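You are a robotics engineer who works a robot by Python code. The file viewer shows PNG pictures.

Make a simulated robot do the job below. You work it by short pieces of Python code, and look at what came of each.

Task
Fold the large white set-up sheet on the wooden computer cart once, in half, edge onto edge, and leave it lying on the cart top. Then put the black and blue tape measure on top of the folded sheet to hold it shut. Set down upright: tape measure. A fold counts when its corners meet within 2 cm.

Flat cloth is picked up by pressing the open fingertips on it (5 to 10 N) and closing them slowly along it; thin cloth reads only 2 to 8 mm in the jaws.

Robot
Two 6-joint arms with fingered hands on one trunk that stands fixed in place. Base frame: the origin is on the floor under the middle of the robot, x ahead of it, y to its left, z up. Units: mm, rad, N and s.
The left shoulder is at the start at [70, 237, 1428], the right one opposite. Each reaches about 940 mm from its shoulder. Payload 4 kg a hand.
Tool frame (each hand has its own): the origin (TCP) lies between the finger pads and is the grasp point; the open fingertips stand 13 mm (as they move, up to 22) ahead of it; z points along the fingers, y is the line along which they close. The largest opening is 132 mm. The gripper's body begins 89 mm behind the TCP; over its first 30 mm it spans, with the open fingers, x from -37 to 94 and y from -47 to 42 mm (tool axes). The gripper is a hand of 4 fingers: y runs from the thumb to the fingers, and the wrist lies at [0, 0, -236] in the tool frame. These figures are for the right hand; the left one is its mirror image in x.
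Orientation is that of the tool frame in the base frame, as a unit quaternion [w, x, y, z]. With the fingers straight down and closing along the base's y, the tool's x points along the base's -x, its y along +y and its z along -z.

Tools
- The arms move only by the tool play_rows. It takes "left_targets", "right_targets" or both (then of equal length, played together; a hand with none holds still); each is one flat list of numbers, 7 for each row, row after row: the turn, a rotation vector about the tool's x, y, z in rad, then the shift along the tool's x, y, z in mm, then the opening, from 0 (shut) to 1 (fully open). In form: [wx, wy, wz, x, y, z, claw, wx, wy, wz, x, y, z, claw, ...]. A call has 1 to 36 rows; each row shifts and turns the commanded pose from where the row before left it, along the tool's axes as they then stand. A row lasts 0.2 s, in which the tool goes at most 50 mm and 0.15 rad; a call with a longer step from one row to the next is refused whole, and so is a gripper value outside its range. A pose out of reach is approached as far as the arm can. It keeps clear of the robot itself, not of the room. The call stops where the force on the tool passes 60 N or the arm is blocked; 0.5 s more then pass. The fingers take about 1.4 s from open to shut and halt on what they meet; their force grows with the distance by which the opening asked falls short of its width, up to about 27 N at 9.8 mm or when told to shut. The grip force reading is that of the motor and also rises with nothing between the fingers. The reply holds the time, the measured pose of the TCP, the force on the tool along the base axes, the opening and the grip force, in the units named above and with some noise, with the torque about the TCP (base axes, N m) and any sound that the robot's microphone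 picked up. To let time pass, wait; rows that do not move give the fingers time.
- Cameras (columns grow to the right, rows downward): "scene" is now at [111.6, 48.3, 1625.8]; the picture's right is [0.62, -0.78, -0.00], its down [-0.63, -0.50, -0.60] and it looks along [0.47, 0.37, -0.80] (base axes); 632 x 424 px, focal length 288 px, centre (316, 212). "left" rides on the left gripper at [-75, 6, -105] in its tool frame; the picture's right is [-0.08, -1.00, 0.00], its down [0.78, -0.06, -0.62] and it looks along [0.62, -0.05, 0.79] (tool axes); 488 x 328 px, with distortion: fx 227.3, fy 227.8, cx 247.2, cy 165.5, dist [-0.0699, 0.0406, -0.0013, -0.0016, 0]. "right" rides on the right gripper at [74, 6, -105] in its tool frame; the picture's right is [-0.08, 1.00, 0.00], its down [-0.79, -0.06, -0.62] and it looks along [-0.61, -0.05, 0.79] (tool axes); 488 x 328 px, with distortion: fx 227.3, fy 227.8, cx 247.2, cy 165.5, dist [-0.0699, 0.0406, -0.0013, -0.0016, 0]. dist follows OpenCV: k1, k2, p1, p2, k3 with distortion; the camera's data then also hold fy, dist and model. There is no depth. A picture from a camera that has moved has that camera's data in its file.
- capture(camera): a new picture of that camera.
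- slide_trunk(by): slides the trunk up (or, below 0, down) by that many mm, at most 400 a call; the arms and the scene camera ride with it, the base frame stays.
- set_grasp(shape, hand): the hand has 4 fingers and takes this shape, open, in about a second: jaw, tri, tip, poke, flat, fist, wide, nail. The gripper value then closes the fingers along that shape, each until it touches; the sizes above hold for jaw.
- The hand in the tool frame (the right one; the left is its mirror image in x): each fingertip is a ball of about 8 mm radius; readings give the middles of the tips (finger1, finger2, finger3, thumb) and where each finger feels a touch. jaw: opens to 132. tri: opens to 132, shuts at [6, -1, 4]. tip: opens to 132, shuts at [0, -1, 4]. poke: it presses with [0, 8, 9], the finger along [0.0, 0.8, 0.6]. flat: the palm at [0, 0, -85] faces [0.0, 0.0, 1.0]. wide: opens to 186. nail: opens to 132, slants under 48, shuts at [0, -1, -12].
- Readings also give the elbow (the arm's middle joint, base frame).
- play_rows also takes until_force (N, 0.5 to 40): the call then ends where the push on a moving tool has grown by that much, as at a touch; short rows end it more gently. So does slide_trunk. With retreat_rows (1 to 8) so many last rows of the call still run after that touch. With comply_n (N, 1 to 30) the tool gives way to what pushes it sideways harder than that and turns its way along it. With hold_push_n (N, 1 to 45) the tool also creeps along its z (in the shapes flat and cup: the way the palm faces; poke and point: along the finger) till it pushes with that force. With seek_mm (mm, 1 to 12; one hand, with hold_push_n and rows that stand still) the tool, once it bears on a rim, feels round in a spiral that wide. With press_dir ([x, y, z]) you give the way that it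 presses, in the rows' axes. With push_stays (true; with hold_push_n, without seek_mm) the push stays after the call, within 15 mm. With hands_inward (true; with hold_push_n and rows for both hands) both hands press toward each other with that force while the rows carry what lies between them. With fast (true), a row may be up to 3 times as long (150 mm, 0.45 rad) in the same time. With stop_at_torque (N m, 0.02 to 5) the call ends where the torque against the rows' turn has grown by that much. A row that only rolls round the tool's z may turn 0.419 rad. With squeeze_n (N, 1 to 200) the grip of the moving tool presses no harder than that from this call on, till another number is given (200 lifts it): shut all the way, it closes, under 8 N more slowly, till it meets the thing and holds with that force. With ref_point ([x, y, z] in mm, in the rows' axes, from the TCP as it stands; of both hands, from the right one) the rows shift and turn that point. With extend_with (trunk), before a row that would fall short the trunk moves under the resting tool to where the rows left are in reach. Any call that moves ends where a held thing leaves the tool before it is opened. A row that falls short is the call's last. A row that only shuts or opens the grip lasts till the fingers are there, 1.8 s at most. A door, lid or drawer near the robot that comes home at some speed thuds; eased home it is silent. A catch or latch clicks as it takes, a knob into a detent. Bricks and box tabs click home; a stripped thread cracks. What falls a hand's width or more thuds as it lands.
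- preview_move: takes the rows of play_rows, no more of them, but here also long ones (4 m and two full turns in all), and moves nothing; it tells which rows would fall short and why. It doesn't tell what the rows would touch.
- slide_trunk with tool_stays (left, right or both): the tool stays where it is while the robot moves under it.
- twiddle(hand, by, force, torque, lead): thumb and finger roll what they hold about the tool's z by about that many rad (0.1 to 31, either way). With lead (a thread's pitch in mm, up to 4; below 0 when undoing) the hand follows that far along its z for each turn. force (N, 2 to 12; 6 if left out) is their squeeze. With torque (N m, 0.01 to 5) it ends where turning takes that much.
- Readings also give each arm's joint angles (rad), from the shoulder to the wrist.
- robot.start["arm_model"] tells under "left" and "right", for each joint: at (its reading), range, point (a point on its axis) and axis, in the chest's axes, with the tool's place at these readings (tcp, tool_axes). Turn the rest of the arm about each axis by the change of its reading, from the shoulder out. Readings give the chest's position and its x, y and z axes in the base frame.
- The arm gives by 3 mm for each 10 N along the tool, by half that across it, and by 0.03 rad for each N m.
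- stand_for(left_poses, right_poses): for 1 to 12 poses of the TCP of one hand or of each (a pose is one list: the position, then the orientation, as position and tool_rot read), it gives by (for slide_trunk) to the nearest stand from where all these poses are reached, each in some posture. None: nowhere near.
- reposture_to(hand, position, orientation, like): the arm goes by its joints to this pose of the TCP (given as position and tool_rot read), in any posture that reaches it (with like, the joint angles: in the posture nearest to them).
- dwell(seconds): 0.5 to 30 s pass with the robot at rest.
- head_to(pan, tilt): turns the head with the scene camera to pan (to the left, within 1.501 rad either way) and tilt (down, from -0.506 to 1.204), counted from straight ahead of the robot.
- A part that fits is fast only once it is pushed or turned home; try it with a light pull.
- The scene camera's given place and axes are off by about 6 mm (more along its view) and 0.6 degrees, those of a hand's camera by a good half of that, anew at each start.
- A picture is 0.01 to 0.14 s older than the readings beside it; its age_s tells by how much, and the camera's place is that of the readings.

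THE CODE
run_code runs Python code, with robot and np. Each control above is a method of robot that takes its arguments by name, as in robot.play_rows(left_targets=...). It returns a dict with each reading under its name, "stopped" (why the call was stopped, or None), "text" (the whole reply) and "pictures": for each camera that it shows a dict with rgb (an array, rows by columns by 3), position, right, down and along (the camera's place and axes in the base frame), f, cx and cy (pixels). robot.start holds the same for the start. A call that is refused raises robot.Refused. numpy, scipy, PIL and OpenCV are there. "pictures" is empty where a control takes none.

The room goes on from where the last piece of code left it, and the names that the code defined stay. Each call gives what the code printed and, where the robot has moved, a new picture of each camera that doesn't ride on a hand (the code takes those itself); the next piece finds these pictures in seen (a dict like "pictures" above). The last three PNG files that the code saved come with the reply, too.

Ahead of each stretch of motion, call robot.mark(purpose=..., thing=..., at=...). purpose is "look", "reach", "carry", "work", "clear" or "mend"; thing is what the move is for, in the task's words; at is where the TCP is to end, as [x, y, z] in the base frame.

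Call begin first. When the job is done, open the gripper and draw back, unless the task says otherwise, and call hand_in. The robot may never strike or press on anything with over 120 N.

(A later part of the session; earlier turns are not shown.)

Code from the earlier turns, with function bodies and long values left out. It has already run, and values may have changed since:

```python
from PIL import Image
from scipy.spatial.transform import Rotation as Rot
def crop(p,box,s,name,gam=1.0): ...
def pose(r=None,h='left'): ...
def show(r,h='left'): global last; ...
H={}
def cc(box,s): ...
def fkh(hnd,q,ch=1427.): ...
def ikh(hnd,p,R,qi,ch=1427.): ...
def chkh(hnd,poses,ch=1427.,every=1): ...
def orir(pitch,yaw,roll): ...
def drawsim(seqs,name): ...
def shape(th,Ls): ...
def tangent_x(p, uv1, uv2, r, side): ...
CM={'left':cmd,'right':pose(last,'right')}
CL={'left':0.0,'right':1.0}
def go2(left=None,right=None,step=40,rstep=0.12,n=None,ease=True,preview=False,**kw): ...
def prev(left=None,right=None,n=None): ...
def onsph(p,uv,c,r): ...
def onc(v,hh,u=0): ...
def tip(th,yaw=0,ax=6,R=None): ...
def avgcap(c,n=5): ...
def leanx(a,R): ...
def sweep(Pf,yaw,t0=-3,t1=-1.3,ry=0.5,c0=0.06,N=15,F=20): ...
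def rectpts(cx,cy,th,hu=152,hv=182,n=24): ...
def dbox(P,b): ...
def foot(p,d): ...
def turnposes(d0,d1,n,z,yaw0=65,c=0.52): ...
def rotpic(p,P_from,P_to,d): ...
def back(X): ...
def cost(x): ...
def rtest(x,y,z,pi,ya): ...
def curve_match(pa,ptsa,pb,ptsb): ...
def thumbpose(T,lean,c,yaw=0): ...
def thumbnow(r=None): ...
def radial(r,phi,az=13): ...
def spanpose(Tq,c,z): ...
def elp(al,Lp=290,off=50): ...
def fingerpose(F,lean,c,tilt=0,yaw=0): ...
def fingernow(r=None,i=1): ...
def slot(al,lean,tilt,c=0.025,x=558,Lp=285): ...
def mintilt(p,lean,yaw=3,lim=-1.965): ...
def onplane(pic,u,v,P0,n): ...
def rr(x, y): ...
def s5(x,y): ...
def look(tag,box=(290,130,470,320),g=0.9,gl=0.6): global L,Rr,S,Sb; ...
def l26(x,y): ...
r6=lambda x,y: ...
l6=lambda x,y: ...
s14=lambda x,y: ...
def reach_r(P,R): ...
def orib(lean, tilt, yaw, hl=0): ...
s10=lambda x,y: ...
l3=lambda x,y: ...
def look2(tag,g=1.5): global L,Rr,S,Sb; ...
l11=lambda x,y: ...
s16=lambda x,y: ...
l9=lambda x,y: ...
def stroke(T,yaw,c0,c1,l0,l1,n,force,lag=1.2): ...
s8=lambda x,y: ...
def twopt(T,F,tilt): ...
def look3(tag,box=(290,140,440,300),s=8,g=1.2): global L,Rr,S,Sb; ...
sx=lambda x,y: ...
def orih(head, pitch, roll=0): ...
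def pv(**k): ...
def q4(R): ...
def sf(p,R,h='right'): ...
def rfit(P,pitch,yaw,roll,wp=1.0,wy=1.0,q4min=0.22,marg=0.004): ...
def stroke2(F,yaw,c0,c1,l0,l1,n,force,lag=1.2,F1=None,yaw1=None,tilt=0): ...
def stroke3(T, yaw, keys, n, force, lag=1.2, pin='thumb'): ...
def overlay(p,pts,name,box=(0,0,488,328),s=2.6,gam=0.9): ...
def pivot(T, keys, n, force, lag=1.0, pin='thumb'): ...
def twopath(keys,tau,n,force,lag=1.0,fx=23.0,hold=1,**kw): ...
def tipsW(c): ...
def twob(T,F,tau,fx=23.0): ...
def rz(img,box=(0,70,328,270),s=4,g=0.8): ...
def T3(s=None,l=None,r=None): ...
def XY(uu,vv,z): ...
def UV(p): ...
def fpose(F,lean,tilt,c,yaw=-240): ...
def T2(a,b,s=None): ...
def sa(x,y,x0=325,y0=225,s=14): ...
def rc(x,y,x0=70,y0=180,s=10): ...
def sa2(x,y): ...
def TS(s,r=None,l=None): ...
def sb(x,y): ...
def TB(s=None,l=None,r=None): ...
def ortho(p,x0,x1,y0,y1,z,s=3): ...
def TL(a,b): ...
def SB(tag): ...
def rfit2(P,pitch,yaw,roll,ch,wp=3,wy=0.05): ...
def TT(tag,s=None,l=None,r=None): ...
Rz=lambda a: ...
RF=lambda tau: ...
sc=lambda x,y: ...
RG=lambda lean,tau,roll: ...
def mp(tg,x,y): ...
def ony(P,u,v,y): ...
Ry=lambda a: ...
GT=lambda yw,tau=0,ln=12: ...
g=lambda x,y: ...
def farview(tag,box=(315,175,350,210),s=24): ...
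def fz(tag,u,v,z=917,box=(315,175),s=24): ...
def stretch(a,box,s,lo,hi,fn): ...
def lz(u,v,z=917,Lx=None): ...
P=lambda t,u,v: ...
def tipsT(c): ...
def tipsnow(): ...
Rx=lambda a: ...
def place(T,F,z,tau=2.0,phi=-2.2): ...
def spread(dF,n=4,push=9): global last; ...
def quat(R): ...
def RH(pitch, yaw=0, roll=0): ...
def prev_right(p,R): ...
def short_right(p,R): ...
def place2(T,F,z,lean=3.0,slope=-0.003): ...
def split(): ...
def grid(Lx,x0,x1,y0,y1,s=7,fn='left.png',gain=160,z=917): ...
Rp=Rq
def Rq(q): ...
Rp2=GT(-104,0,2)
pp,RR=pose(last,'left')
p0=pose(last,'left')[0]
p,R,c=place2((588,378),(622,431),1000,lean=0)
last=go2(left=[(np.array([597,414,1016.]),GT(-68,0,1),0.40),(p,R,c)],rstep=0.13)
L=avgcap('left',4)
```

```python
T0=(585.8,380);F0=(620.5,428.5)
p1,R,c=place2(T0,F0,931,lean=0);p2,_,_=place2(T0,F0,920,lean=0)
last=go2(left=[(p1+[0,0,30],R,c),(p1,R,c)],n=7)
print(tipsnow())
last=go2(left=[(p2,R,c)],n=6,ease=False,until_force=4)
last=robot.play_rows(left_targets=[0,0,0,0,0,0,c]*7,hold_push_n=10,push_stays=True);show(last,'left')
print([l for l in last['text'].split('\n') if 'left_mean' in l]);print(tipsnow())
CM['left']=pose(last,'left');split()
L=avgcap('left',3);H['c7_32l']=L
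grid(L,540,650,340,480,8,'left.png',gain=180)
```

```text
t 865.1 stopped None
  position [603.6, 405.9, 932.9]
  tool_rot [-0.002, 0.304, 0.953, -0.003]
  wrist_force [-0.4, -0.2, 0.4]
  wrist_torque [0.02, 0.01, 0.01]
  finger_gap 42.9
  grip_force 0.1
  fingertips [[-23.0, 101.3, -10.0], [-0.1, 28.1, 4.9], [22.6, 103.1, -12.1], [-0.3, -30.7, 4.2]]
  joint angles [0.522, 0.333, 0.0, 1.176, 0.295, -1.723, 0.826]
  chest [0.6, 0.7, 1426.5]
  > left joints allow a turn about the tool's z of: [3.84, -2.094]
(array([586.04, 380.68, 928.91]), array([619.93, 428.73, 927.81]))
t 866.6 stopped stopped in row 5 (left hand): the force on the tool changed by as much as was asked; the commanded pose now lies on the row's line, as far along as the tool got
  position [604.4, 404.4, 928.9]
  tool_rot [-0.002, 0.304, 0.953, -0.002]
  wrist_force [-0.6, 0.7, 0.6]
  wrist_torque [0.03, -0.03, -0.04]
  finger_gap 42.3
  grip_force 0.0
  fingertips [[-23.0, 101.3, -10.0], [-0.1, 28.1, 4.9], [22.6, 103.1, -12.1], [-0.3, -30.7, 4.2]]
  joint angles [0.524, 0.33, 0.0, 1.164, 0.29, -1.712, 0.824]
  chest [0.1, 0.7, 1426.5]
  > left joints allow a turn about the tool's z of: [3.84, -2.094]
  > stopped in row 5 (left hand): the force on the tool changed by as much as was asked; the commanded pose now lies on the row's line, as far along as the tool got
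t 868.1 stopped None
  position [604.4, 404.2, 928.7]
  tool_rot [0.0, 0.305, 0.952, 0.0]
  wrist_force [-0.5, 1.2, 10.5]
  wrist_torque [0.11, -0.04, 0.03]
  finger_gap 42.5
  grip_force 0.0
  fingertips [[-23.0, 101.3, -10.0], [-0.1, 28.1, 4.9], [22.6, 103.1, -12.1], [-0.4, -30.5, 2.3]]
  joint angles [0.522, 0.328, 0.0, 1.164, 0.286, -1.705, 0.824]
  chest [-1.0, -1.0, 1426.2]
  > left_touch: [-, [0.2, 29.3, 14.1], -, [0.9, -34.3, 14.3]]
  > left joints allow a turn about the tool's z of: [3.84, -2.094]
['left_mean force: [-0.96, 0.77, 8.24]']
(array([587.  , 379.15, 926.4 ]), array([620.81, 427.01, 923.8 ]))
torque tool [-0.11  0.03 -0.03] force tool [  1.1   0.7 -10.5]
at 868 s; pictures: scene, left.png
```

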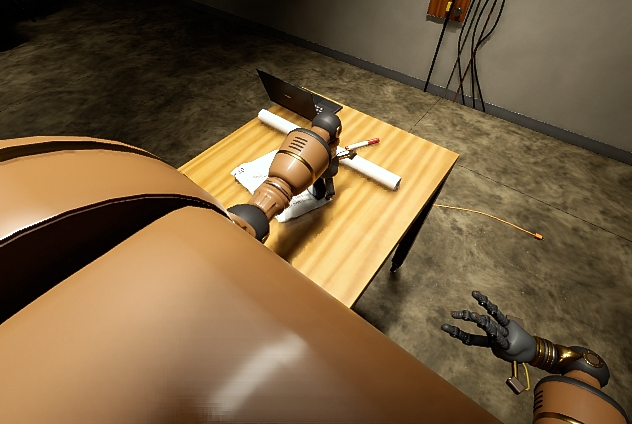

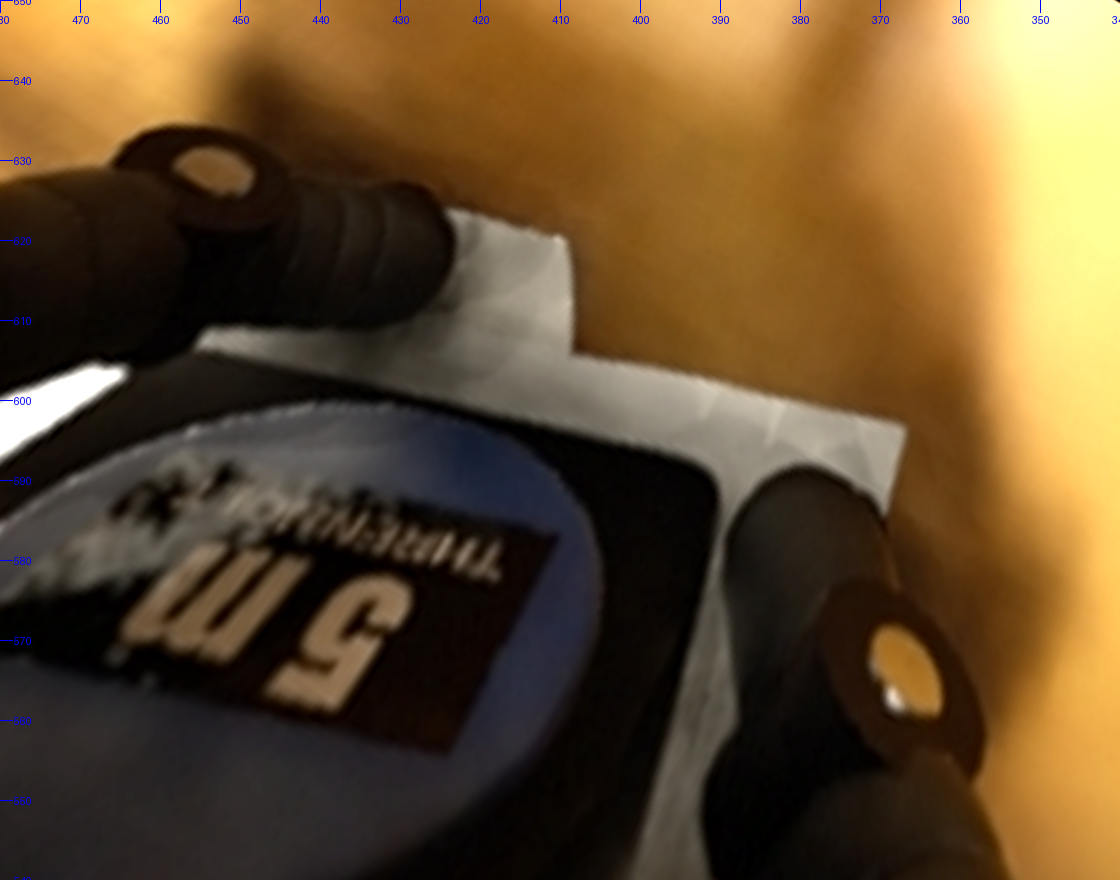

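```python
def stroke(dT,dF,n=4,tail=3,dz=0.,**kw):
    global last
    p0,R0=CM['left'];c0=CL['left']
    h0=48.15+66*(c0-0.6)
    T=p0+R0@np.array([0,-h0,4]);F=p0+R0@np.array([0,h0,4])
    v0=(F-T)[:2];rows=[];pp,RR=p0,R0
    for i in range(1,n+1):
        Ti=T+np.r_[dT,dz]*i/n;v=v0+(np.array(dF)-np.array(dT))*i/n;h=np.linalg.norm(v)/2*(h0/(np.linalg.norm(v0)/2))
        dy=np.arctan2(v[1],v[0])-np.arctan2(v0[1],v0[0])
        R=Rot.from_rotvec([0,0,dy]).as_matrix()@R0
        p=Ti-R@np.array([0,-h,4]);cc=0.6+(h-48.15)/66
        w=Rot.from_matrix(RR.T@R).as_rotvec();s=RR.T@(p-pp)
        rows+=list(w)+list(s)+[cc];pp,RR=p,R
    rows+=[0,0,0,0,0,0,cc]*tail
    last=robot.play_rows(left_targets=[float(x) for x in rows],**kw);show(last,'left')
    CL['left']=cc;CM['left']=pose(last,'left')
    print([l for l in last['text'].split('\n') if 'left_mean' in l]);print(tipsnow());split()
robot.mark(purpose='work',thing='set-up sheet (draw the two corners together)',at=[609,420,929])
stroke((4.5,13),(0,0))
L=avgcap('left',3);H['c7_33l']=L
grid(L,540,650,340,480,8,'left.png',gain=180)
```

```text
t 869.3 stopped stopped in row 4 (left hand): the held thing left the tool; the commanded pose is now the measured one
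  position [605.7, 407.7, 929.6]
  tool_rot [0.003, 0.33, 0.944, -0.004]
  wrist_force [1.5, 2.9, 8.6]
  wrist_torque [-0.1, 0.11, -0.06]
  finger_gap 26.3
  grip_force 0.1
  fingertips [[-23.0, 98.4, -8.0], [-0.6, 20.4, 4.8], [22.6, 102.2, -11.7], [-0.1, -23.1, 5.6]]
  joint angles [0.529, 0.339, 0.0, 1.152, 0.302, -1.7, 0.764]
  chest [-1.0, -0.7, 1426.3]
  > left_touch: [-, -, -, [4.3, -22.2, 10.8]]
  > left joints allow a turn about the tool's z of: [3.665, -2.094]
  > stopped in row 4 (left hand): the held thing left the tool; the commanded pose is now the measured one
[]
(array([591.4 , 389.52, 924.13]), array([618.89, 423.24, 924.69]))
torque tool [0.15 0.02 0.06] force tool [ 0.6  3.2 -8.6]
at 870 s; pictures: scene, left.png
```

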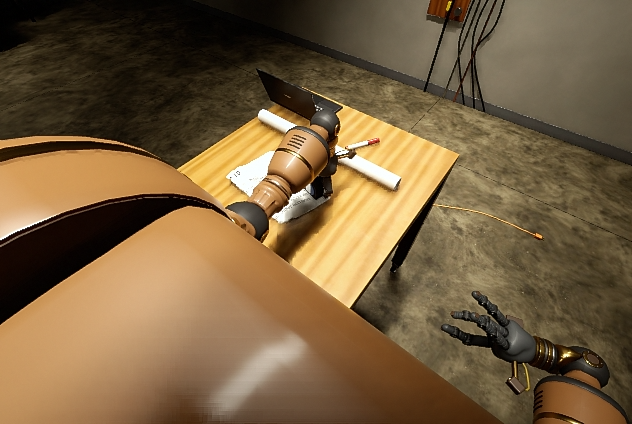

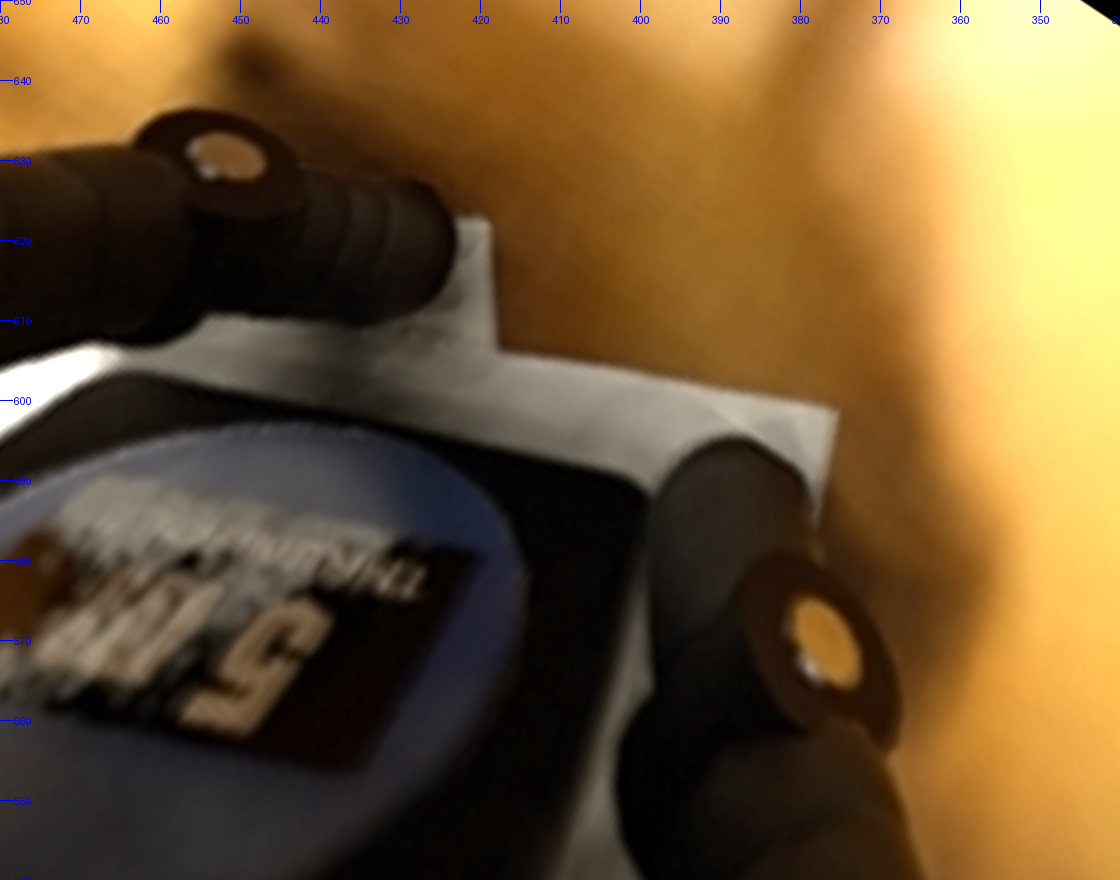

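```python
def meantq(n=1):
    pp,RR=pose(last,'left');tq=RR.T@np.array(last['left_wrist_torque']);F=RR.T@np.array(last['left_wrist_force'])
    ft=np.array(last['left_fingertips']);yf=ft[1,1]+1;yt=ft[3,1]-3
    # torque x = y*Fz - z*Fy
    m=tq[0]*1000+14*F[1]
    Ff=(m-yt*F[2])/(yf-yt);return -Ff,-(F[2]-Ff)
def level(deg,push=10):
    global last
    c=CL['left']
    last=robot.play_rows(left_targets=[float(np.radians(deg)/2),0,0,0,0,0,float(c)]*2+[0,0,0,0,0,0,float(c)]*4,hold_push_n=push,push_stays=True)
    CM['left']=pose(last,'left');print('finger,thumb N',np.round(meantq(),1),last['left_finger_gap'],last.get('left_touch'),last['stopped'])
print(meantq())
level(1.6)
```

```text
(np.float64(0.7081522540809206), np.float64(7.914523162718651))
finger,thumb N [ 9.  -0.5] 31.7 [None, [0.9, 22.5, 13.8], None, [4.9, -18.6, 3.4]] None
at 872 s; pictures: scene
```

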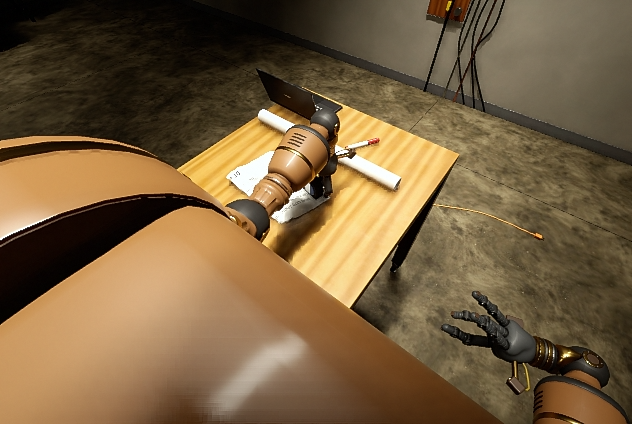

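```python
level(-0.5)
L=avgcap('left',2);grid(L,540,650,340,480,8,'scene.png',gain=180)
stroke((2.5,8),(0,0),n=2,tail=3)
print(meantq())
L=avgcap('left',3);H['c7_34l']=L
grid(L,540,650,340,480,8,'left.png',gain=180)
```

```text
finger,thumb N [ 8.4 -0.1] 31.5 [None, [1.2, 22.2, 14.1], None, None] None
t 874.4 stopped stopped in row 4 (left hand): the held thing left the tool; the commanded pose is now the measured one
  position [607.9, 412.0, 929.2]
  tool_rot [-0.004, 0.364, 0.931, -0.013]
  wrist_force [0.4, 2.1, 7.6]
  wrist_torque [-0.03, 0.09, -0.01]
  finger_gap 20.1
  grip_force 0.0
  fingertips [[-23.0, 102.4, -12.5], [0.2, 16.8, 5.3], [23.3, 103.3, -11.7], [0.0, -18.2, 3.9]]
  joint angles [0.555, 0.342, 0.0, 1.105, 0.311, -1.703, 0.675]
  chest [0.7, -0.8, 1427.6]
  > left_touch: [-, [0.8, 16.3, 13.7], -, [4.3, -16.1, 7.0]]
  > left joints allow a turn about the tool's z of: [3.665, -2.269]
  > stopped in row 4 (left hand): the held thing left the tool; the commanded pose is now the measured one
['left_mean force: [-0.44, -1.22, 2.03]']
(array([595.49, 398.55, 925.8 ]), array([619.05, 424.36, 923.45]))
torque tool [0.08 0.05 0.01] force tool [ 1.1  1.6 -7.6]
(np.float64(1.4497388845539905), np.float64(6.198958488580217))
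at 874 s; pictures: scene, scene.png, left.png
```

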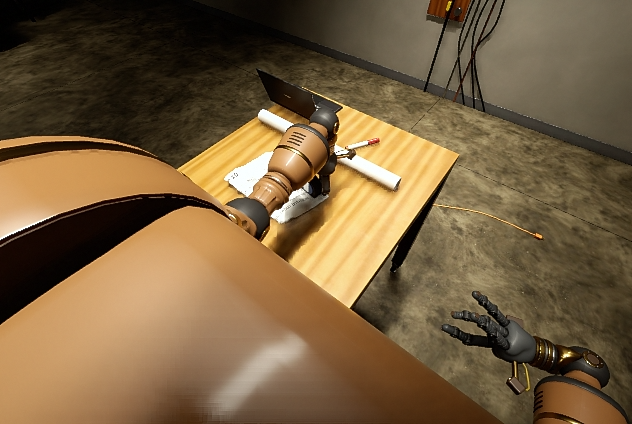

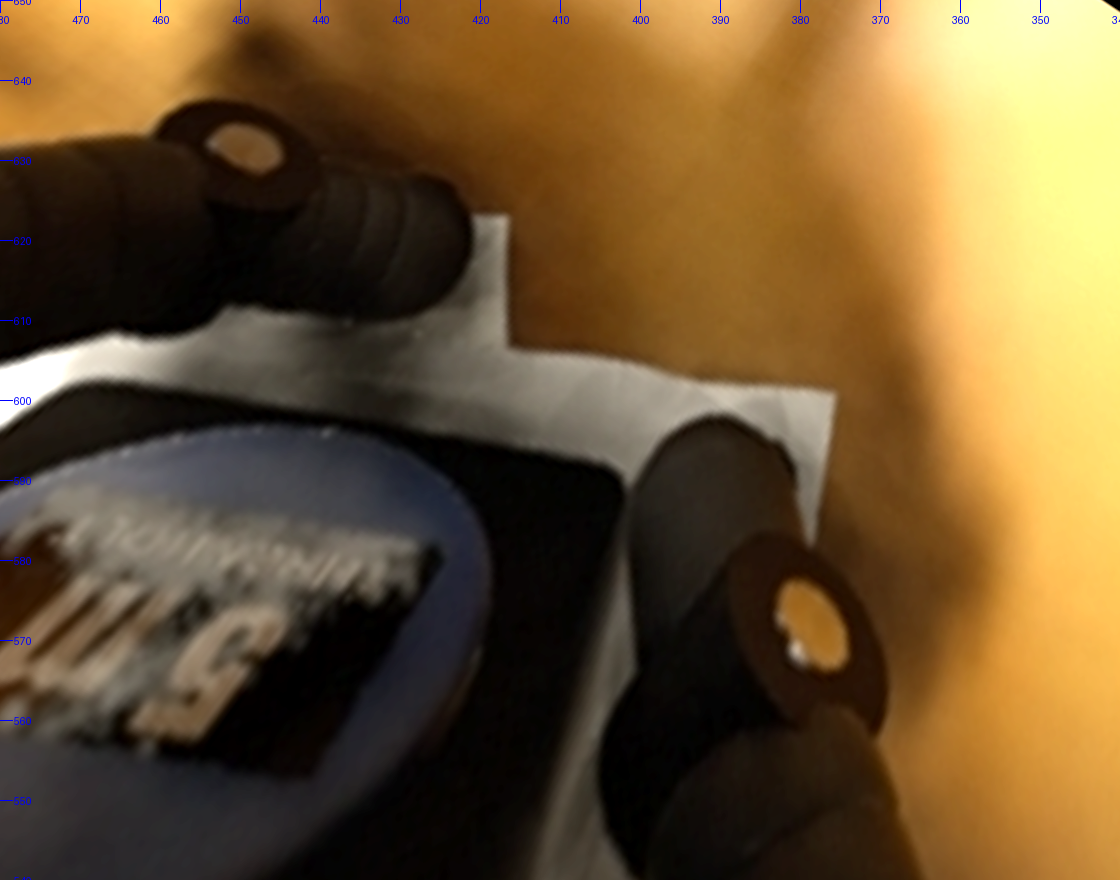

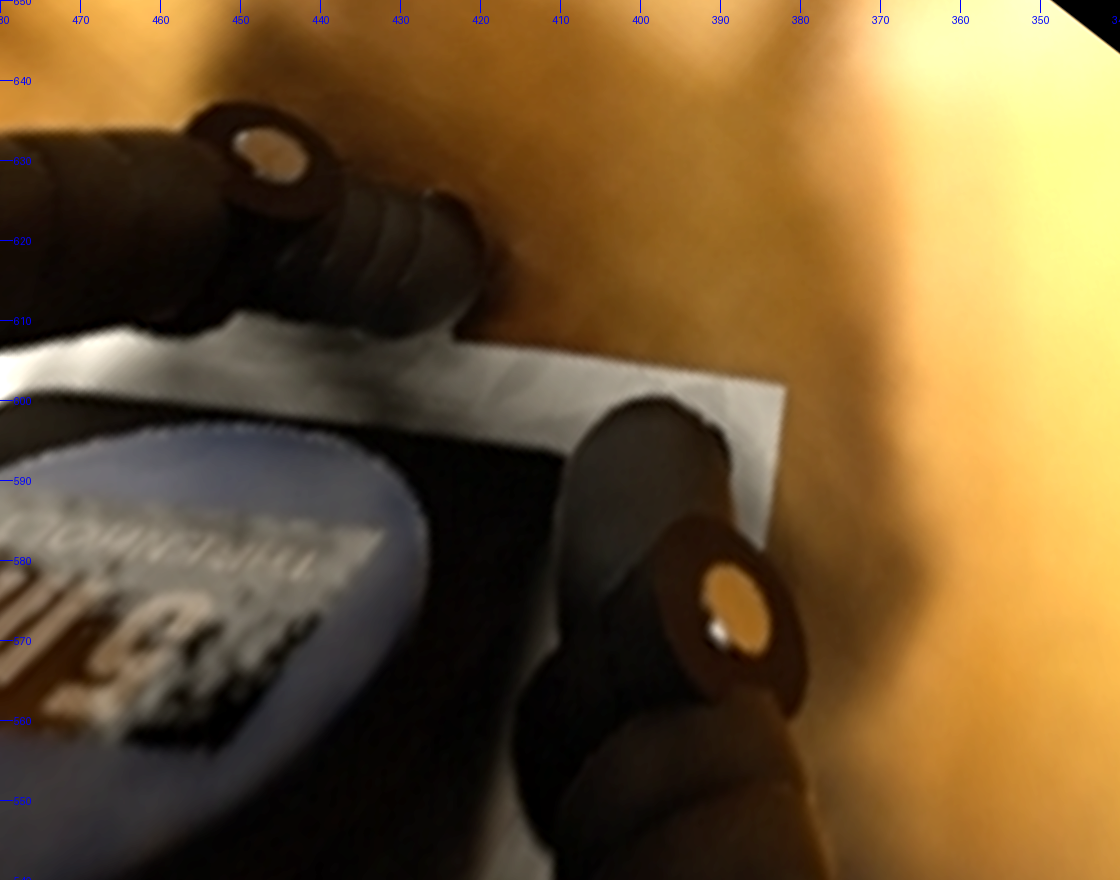

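```python
robot.mark(purpose='reach',thing='set-up sheet (thumb on the top corner, finger on the lower strip)',at=[603,423,930])
p0,R0=pose(last,'left');CM['left']=(p0,R0);c=CL['left']
last=go2(left=[(p0+[0,-1.5,13],R0,c)],n=2)
T0=(586,394);F0=(620.5,450)
p1,R,c=place2(T0,F0,938,lean=0,slope=0.0)
last=go2(left=[(p1,R,c)],n=5)
print(tipsnow())
L=avgcap('left',3);H['c7_35l']=L
grid(L,540,650,350,490,8,'left.png',gain=180)
```

```text
t 875.4 stopped None
  position [606.0, 409.3, 938.4]
  tool_rot [-0.004, 0.364, 0.931, -0.015]
  wrist_force [0.2, 0.2, -0.1]
  wrist_torque [0.02, 0.0, 0.01]
  finger_gap 23.1
  grip_force 0.1
  fingertips [[-23.0, 102.4, -12.5], [0.3, 19.3, 5.4], [23.7, 103.4, -12.0], [0.0, -21.8, 3.8]]
  joint angles [0.552, 0.344, 0.0, 1.14, 0.316, -1.735, 0.686]
  chest [1.5, -0.5, 1427.5]
  > left joints allow a turn about the tool's z of: [3.665, -2.269]
t 877.0 stopped None
  position [603.8, 421.4, 937.3]
  tool_rot [-0.001, 0.274, 0.962, -0.002]
  wrist_force [0.2, 0.4, 0.5]
  wrist_torque [0.01, -0.03, 0.01]
  finger_gap 47.6
  grip_force 0.0
  fingertips [[-23.0, 102.4, -12.5], [0.6, 32.2, 5.0], [23.2, 103.5, -12.4], [0.3, -34.7, 4.0]]
  joint angles [0.529, 0.363, 0.0, 1.166, 0.318, -1.719, 0.876]
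  chest [0.9, -0.0, 1427.3]
  > left joints allow a turn about the tool's z of: [3.84, -2.094]
(array([585.25, 392.05, 933.45]), array([620.24, 449.07, 932.16]))
at 877 s; pictures: scene, left.png
```

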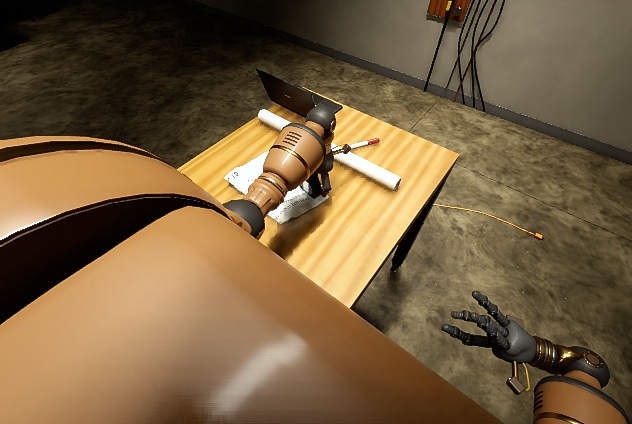

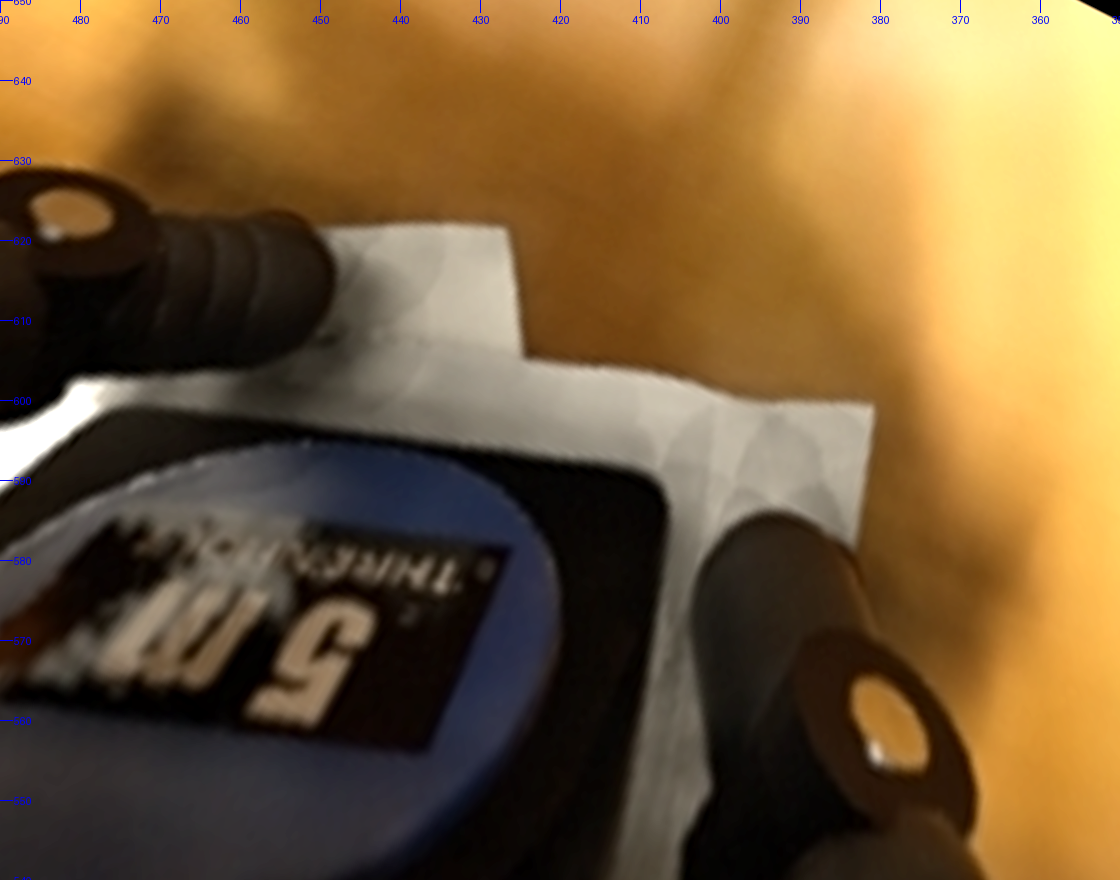

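```python
T0=(584,396);F0=(617,451)
p1,R,c1=place2(T0,F0,929,lean=0,slope=0.0);p2,_,_=place2(T0,F0,920,lean=0,slope=0.0)
last=go2(left=[(p1,R,c)],n=2)
last=go2(left=[(p2,R,c)],n=6,ease=False,until_force=4)
level(0,push=12);print(tipsnow())
L=avgcap('left',3);H['c7_36l']=L
grid(L,540,650,350,490,8,'left.png',gain=180)
```

```text
t 877.7 stopped None
  position [599.6, 423.0, 930.4]
  tool_rot [0.0, 0.265, 0.964, -0.002]
  wrist_force [0.9, -0.6, 1.3]
  wrist_torque [0.02, -0.01, -0.02]
  finger_gap 48.3
  grip_force 0.1
  fingertips [[-23.0, 102.4, -12.5], [0.6, 32.2, 5.0], [23.2, 103.5, -12.4], [0.3, -34.7, 4.0]]
  joint angles [0.517, 0.365, 0.0, 1.159, 0.319, -1.702, 0.892]
  chest [0.7, 0.1, 1427.3]
  > left joints allow a turn about the tool's z of: [3.84, -2.094]
t 878.8 stopped stopped in row 3 (left hand): the force on the tool changed by as much as was asked; the commanded pose now lies on the row's line, as far along as the tool got
  position [599.4, 423.0, 930.5]
  tool_rot [-0.001, 0.265, 0.964, -0.001]
  wrist_force [0.3, -0.3, 2.5]
  wrist_torque [0.01, -0.03, -0.02]
  finger_gap 48.5
  grip_force 0.0
  fingertips [[-23.0, 102.4, -12.5], [0.6, 32.2, 5.0], [23.2, 103.5, -12.4], [0.3, -34.7, 4.0]]
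  joint angles [0.517, 0.365, 0.0, 1.159, 0.319, -1.702, 0.89]
  chest [0.5, -0.1, 1427.3]
  > left joints allow a turn about the tool's z of: [3.84, -2.094]
  > stopped in row 3 (left hand): the force on the tool changed by as much as was asked; the commanded pose now lies on the row's line, as far along as the tool got
finger,thumb N [5.9 6.5] 49.1 [None, [2.2, 32.0, 13.7], None, None] None
(array([581.51, 393.52, 926.05]), array([615.45, 451.17, 924.95]))
at 880 s; pictures: scene, left.png
```

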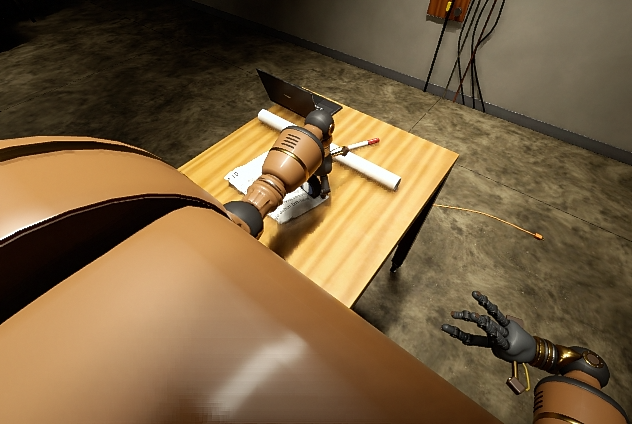

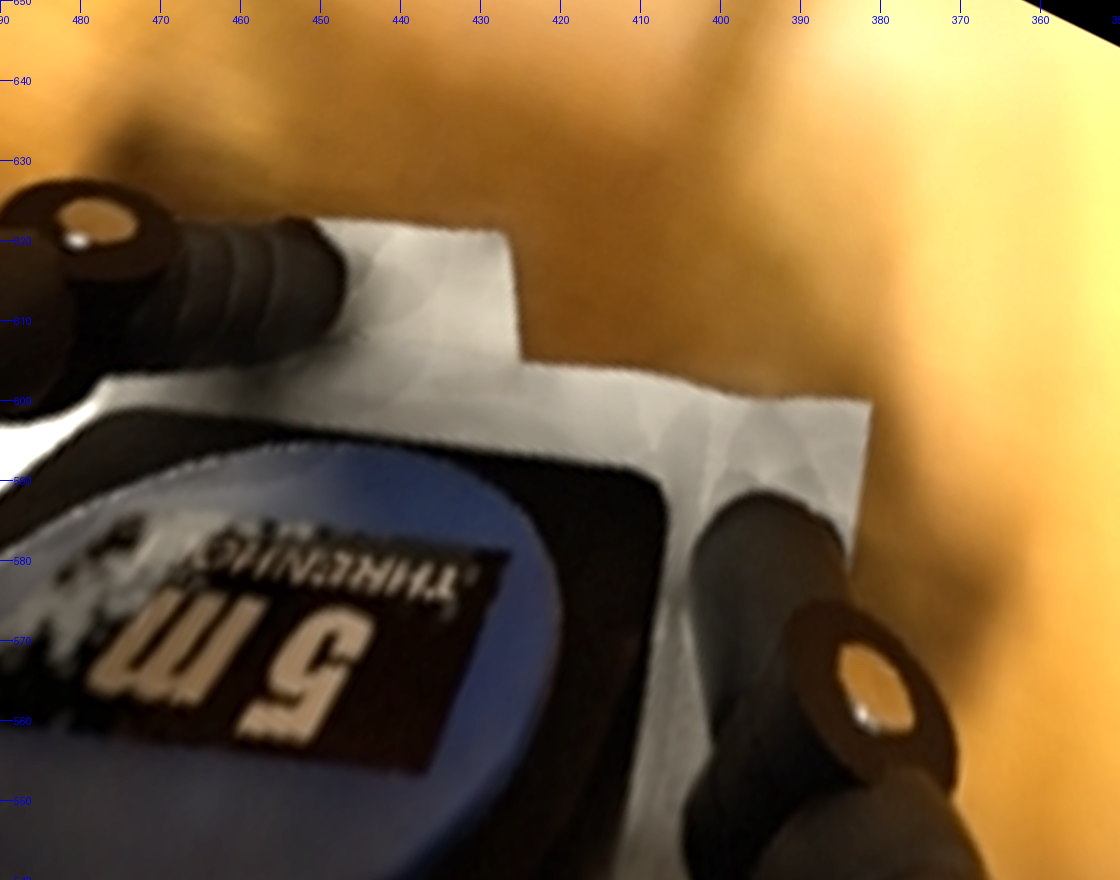

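```python
robot.mark(purpose='work',thing='set-up sheet (draw the two corners together)',at=[599,423,930])
stroke((1.8,9.5),(-1.8,-9.5),n=1,tail=4,hold_push_n=12,push_stays=True)
print(meantq())
L=avgcap('left',3);H['c7_37l']=L
grid(L,540,650,350,490,8,'left.png',gain=180)
```

```text
t 882.2 stopped stopped in row 5 (left hand): the held thing left the tool; the commanded pose is now the measured one
  position [601.3, 424.0, 929.5]
  tool_rot [-0.003, 0.331, 0.944, -0.002]
  wrist_force [2.5, 3.0, 10.7]
  wrist_torque [-0.15, 0.1, -0.01]
  finger_gap 27.6
  grip_force 0.0
  fingertips [[-23.0, 102.4, -12.5], [-0.1, 22.1, 5.1], [22.9, 102.0, -11.8], [0.4, -22.0, 2.6]]
  joint angles [0.524, 0.365, 0.0, 1.147, 0.318, -1.698, 0.747]
  chest [0.4, -0.8, 1427.3]
  > left_touch: [-, [-1.8, 20.4, 13.7], -, [-1.0, -23.8, 13.1]]
  > left joints allow a turn about the tool's z of: [3.665, -2.269]
  > stopped in row 5 (left hand): the held thing left the tool; the commanded pose is now the measured one
['left_mean force: [-0.22, -0.3, 10.17]']
(array([587.23, 407.06, 927.03]), array([615.14, 441.19, 924.27]))
torque tool [ 0.18 -0.02  0.01] force tool [ -0.    3.8 -10.7]
(np.float64(0.7215791050308545), np.float64(10.000966687456478))
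at 883 s; pictures: scene, left.png
```

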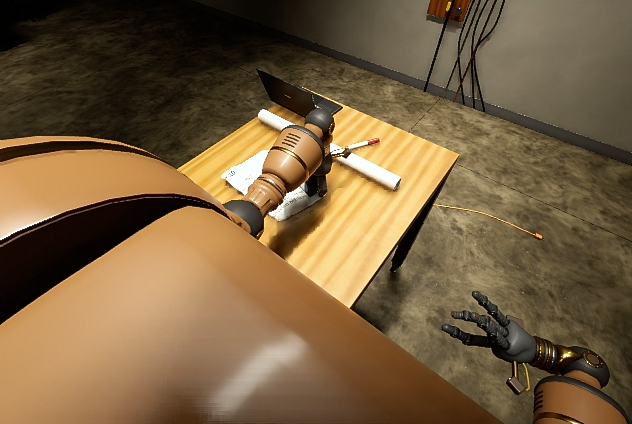

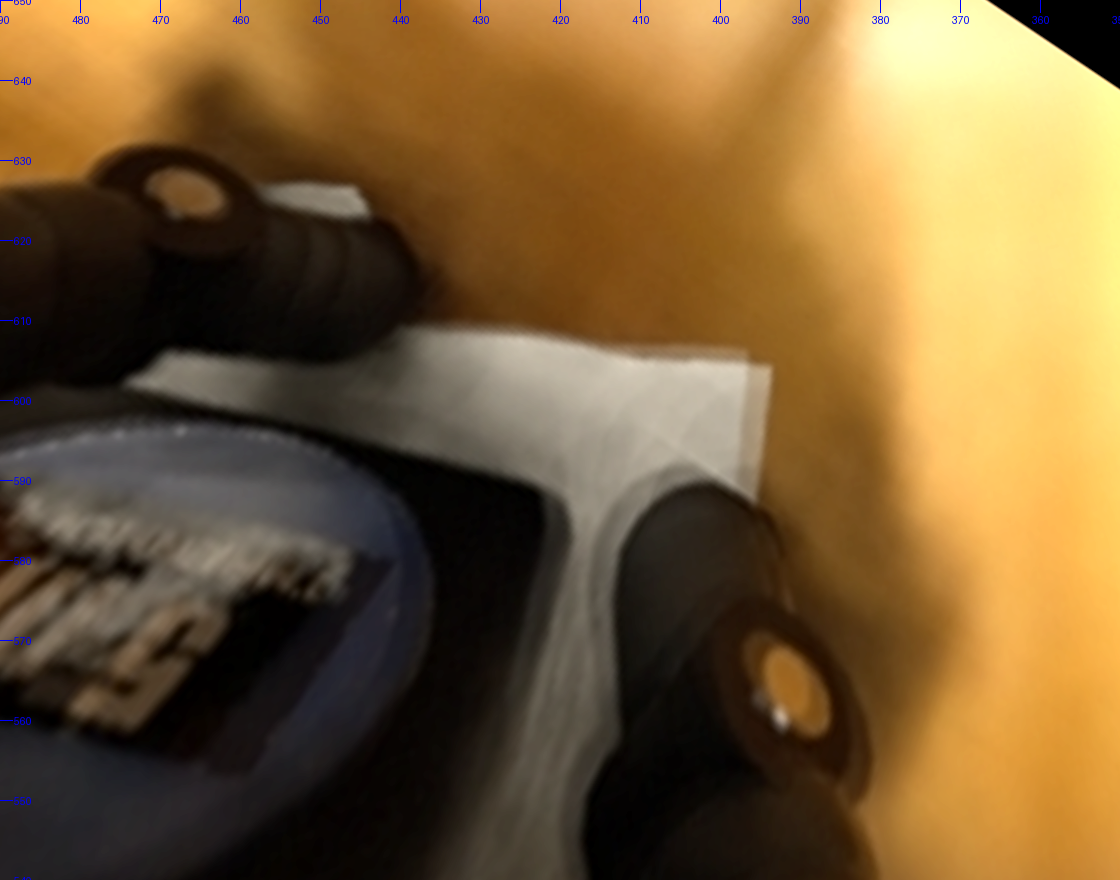

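```python
def zoom(tag,box,s,gain,g=1.0):
    a=H[tag]['rgb'].astype(float);a=255*np.clip(a/gain,0,1)**g
    return Image.fromarray(a.astype(np.uint8)).crop(box).resize(((box[2]-box[0])*s,(box[3]-box[1])*s),Image.LANCZOS)
zoom('c7_18l',(200,120,320,190),10,140).save('left.png')
zoom('c7_21l',(200,90,320,150),10,170).save('scene.png')
L=avgcap('left',6);H['c7_38l']=L
grid(L,540,650,360,500,8,'r_rot.png',gain=180)
```

```text
at 883 s; pictures: left.png, scene.png, r_rot.png
```

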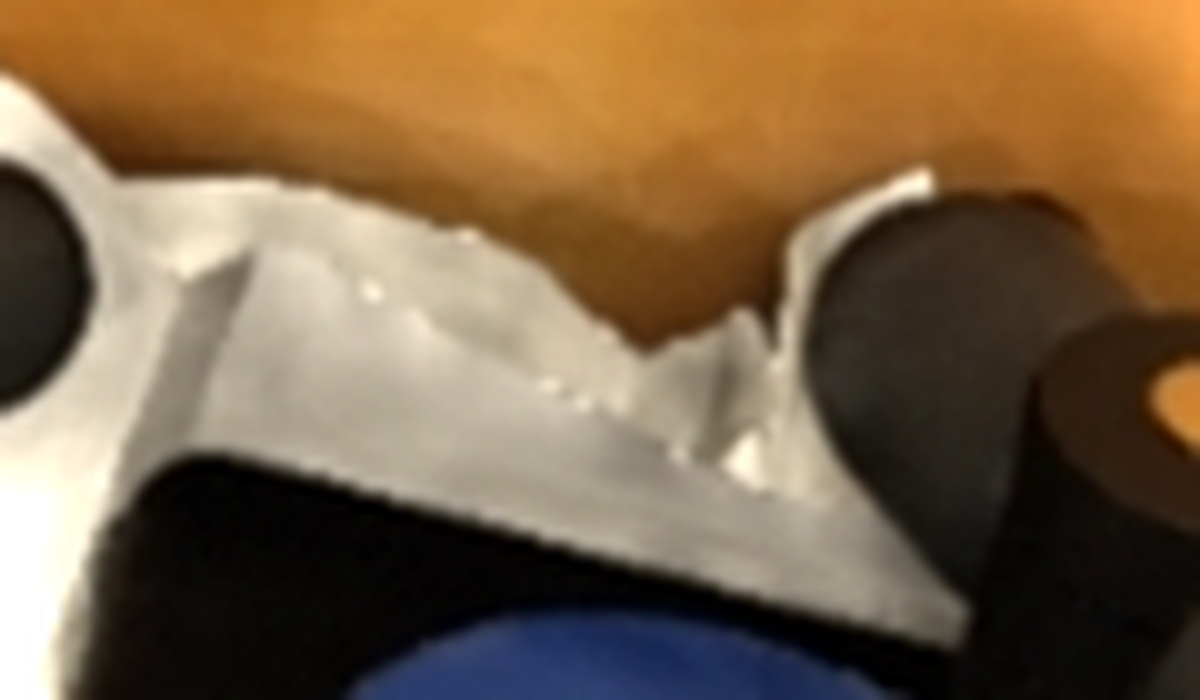

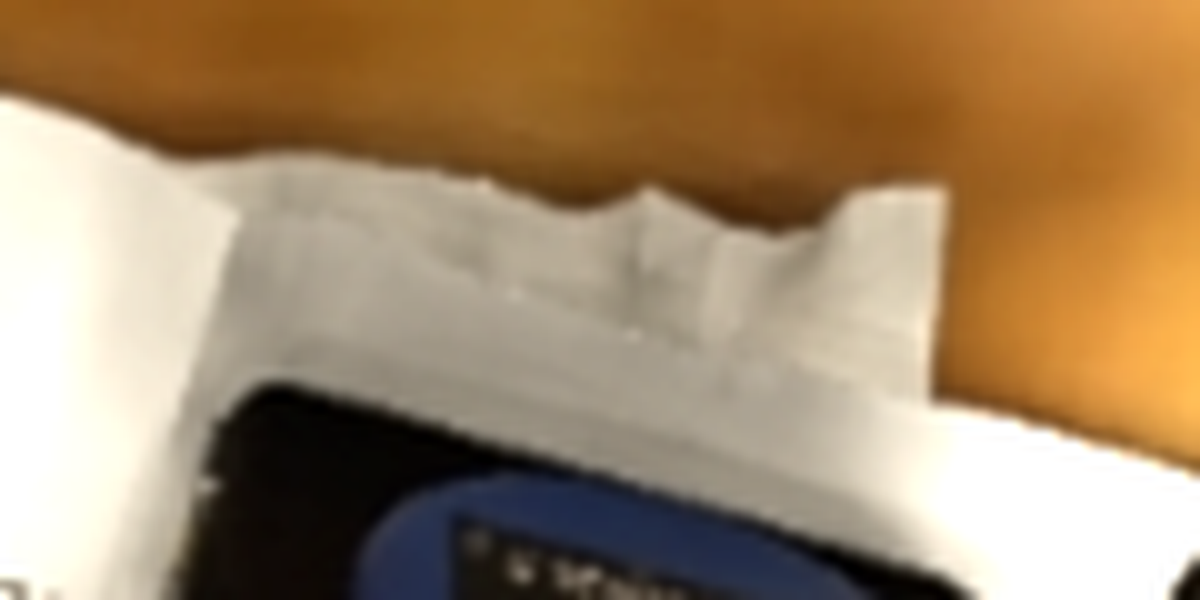

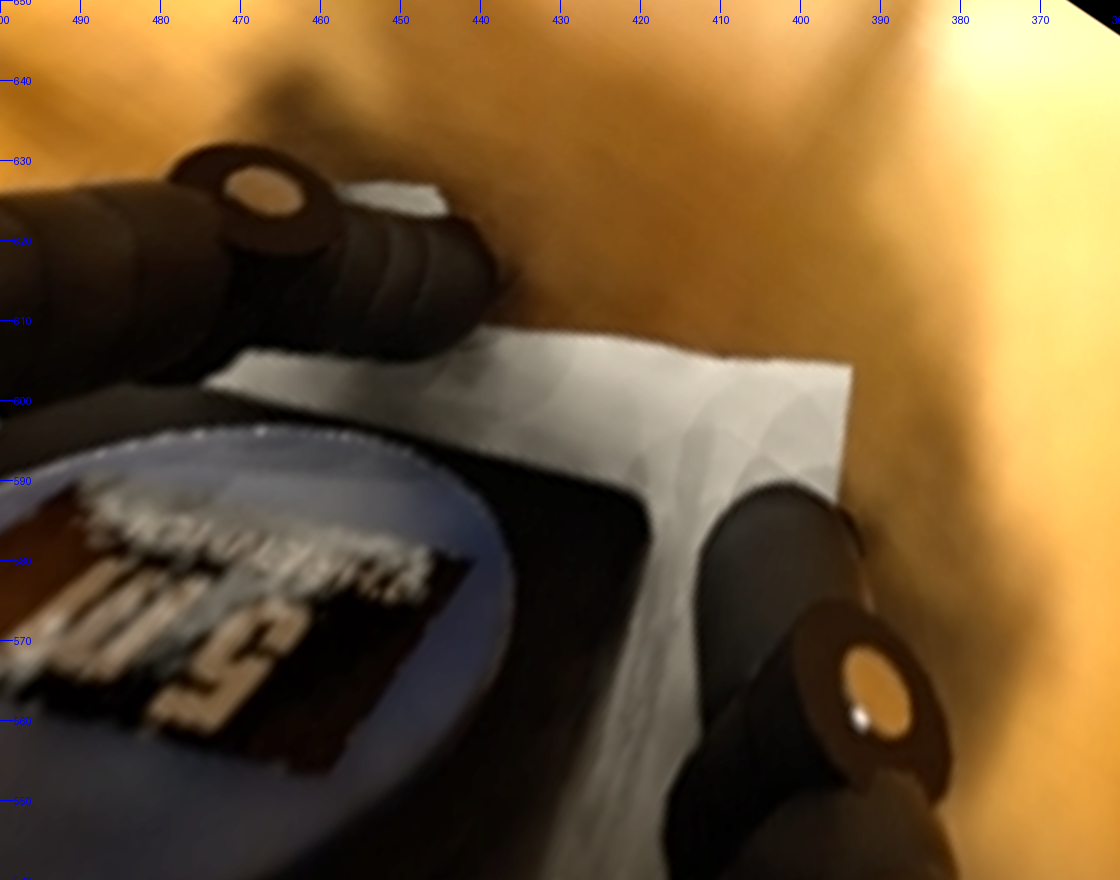

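```python
robot.mark(purpose='reach',thing='set-up sheet (thumb behind the top corner, finger beyond the lower corner)',at=[615,420,930])
p0,R0=pose(last,'left');CM['left']=(p0,R0);c=CL['left']
last=go2(left=[(p0+[1,-1,20],R0,c)],n=3)
T0=(602,388);F0=(628,451)
p1,R,c=place2(T0,F0,942,lean=0,slope=-0.008)
last=go2(left=[(p1+[0,0,4],R,c),(p1,R,c)],n=5)
print(tipsnow())
L=avgcap('left',3);H['c7_39l']=L
grid(L,550,660,360,500,8,'left.png',gain=180)
```

```text
t 883.9 stopped None
  position [600.1, 421.7, 943.8]
  tool_rot [-0.004, 0.331, 0.944, -0.002]
  wrist_force [-0.3, -0.1, -0.2]
  wrist_torque [-0.02, 0.01, 0.01]
  finger_gap 31.3
  grip_force 0.0
  fingertips [[-23.0, 102.4, -12.5], [0.0, 24.2, 4.6], [22.8, 103.2, -11.1], [0.9, -27.3, 3.2]]
  joint angles [0.52, 0.372, 0.0, 1.196, 0.326, -1.745, 0.761]
  chest [-0.3, 0.5, 1426.8]
  > left joints allow a turn about the tool's z of: [3.665, -2.094]
t 885.3 stopped None
  position [612.6, 418.7, 939.6]
  tool_rot [-0.002, 0.197, 0.98, -0.007]
  wrist_force [-0.2, 0.0, 0.0]
  wrist_torque [0.0, 0.03, -0.02]
  finger_gap 49.6
  grip_force 0.0
  fingertips [[-23.0, 102.4, -12.5], [-0.2, 33.4, 5.3], [22.8, 103.2, -11.1], [0.0, -35.1, 3.9]]
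  joint angles [0.564, 0.354, 0.0, 1.121, 0.312, -1.714, 1.025]
  chest [-0.1, 0.5, 1426.8]
  > left joints allow a turn about the tool's z of: [4.014, -1.92]
(array([599.01, 386.28, 936.21]), array([625.65, 449.36, 933.82]))
at 885 s; pictures: scene, left.png
```

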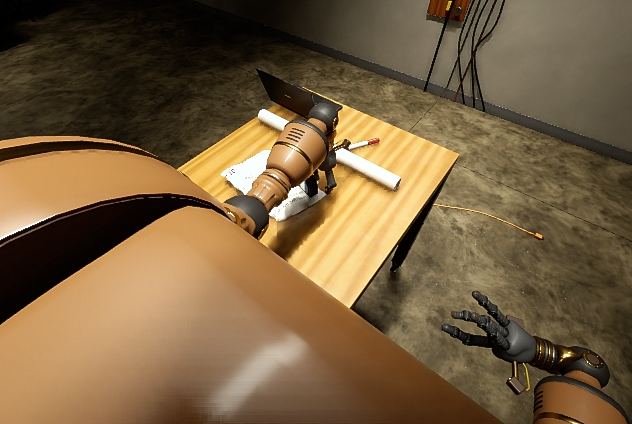

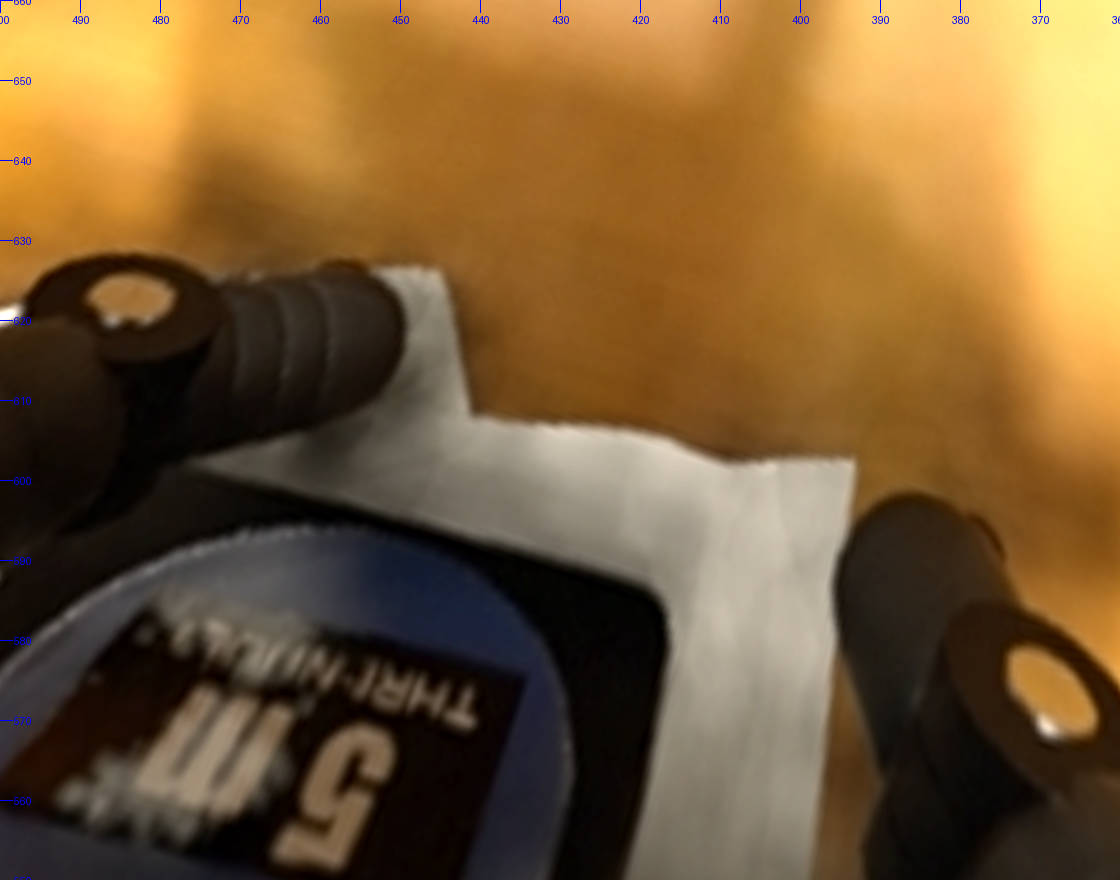

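```python
p0,R0=pose(last,'left');CM['left']=(p0,R)
last=go2(left=[(p0+[2.6,1.5,-6],R,c)],n=2)
last=go2(left=[(p0+[2.6,1.5,-16],R,c)],n=6,ease=False,until_force=4)
level(0,push=10);print(tipsnow())
L=avgcap('left',3);H['c7_40l']=L
grid(L,550,660,360,500,8,'left.png',gain=180)
```

```text
t 886.0 stopped None
  position [615.6, 421.9, 934.0]
  tool_rot [-0.002, 0.197, 0.98, -0.007]
  wrist_force [0.1, -0.2, -0.5]
  wrist_torque [-0.02, 0.02, 0.04]
  finger_gap 50.0
  grip_force 0.1
  fingertips [[-23.0, 102.4, -12.5], [-0.2, 33.4, 5.3], [22.8, 103.2, -11.1], [0.0, -35.1, 3.9]]
  joint angles [0.576, 0.351, 0.0, 1.082, 0.307, -1.691, 1.012]
  chest [-0.2, 0.5, 1426.8]
  > left joints allow a turn about the tool's z of: [4.014, -1.92]
t 887.7 stopped stopped in row 6 (left hand): the force on the tool changed by as much as was asked; the commanded pose now lies on the row's line, as far along as the tool got
  position [616.0, 421.8, 929.7]
  tool_rot [0.0, 0.197, 0.98, -0.005]
  wrist_force [-0.5, -0.5, 1.3]
  wrist_torque [0.04, -0.02, 0.0]
  finger_gap 50.4
  grip_force 0.0
  fingertips [[-23.0, 102.4, -12.5], [-0.2, 33.4, 5.3], [22.8, 103.2, -11.1], [0.0, -35.1, 3.9]]
  joint angles [0.576, 0.347, 0.0, 1.072, 0.3, -1.677, 1.011]
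  chest [-0.6, 0.4, 1426.8]
  > left_touch: [-, [0.0, 33.7, 13.9], -, -]
  > left joints allow a turn about the tool's z of: [4.014, -1.92]
  > stopped in row 6 (left hand): the force on the tool changed by as much as was asked; the commanded pose now lies on the row's line, as far along as the tool got
finger,thumb N [ 8.1 -0.3] 51.3 [None, [-0.3, 33.7, 14.5], None, None] None
(array([600.89, 389.85, 926.15]), array([627.48, 452.  , 923.35]))
at 889 s; pictures: scene, left.png
```

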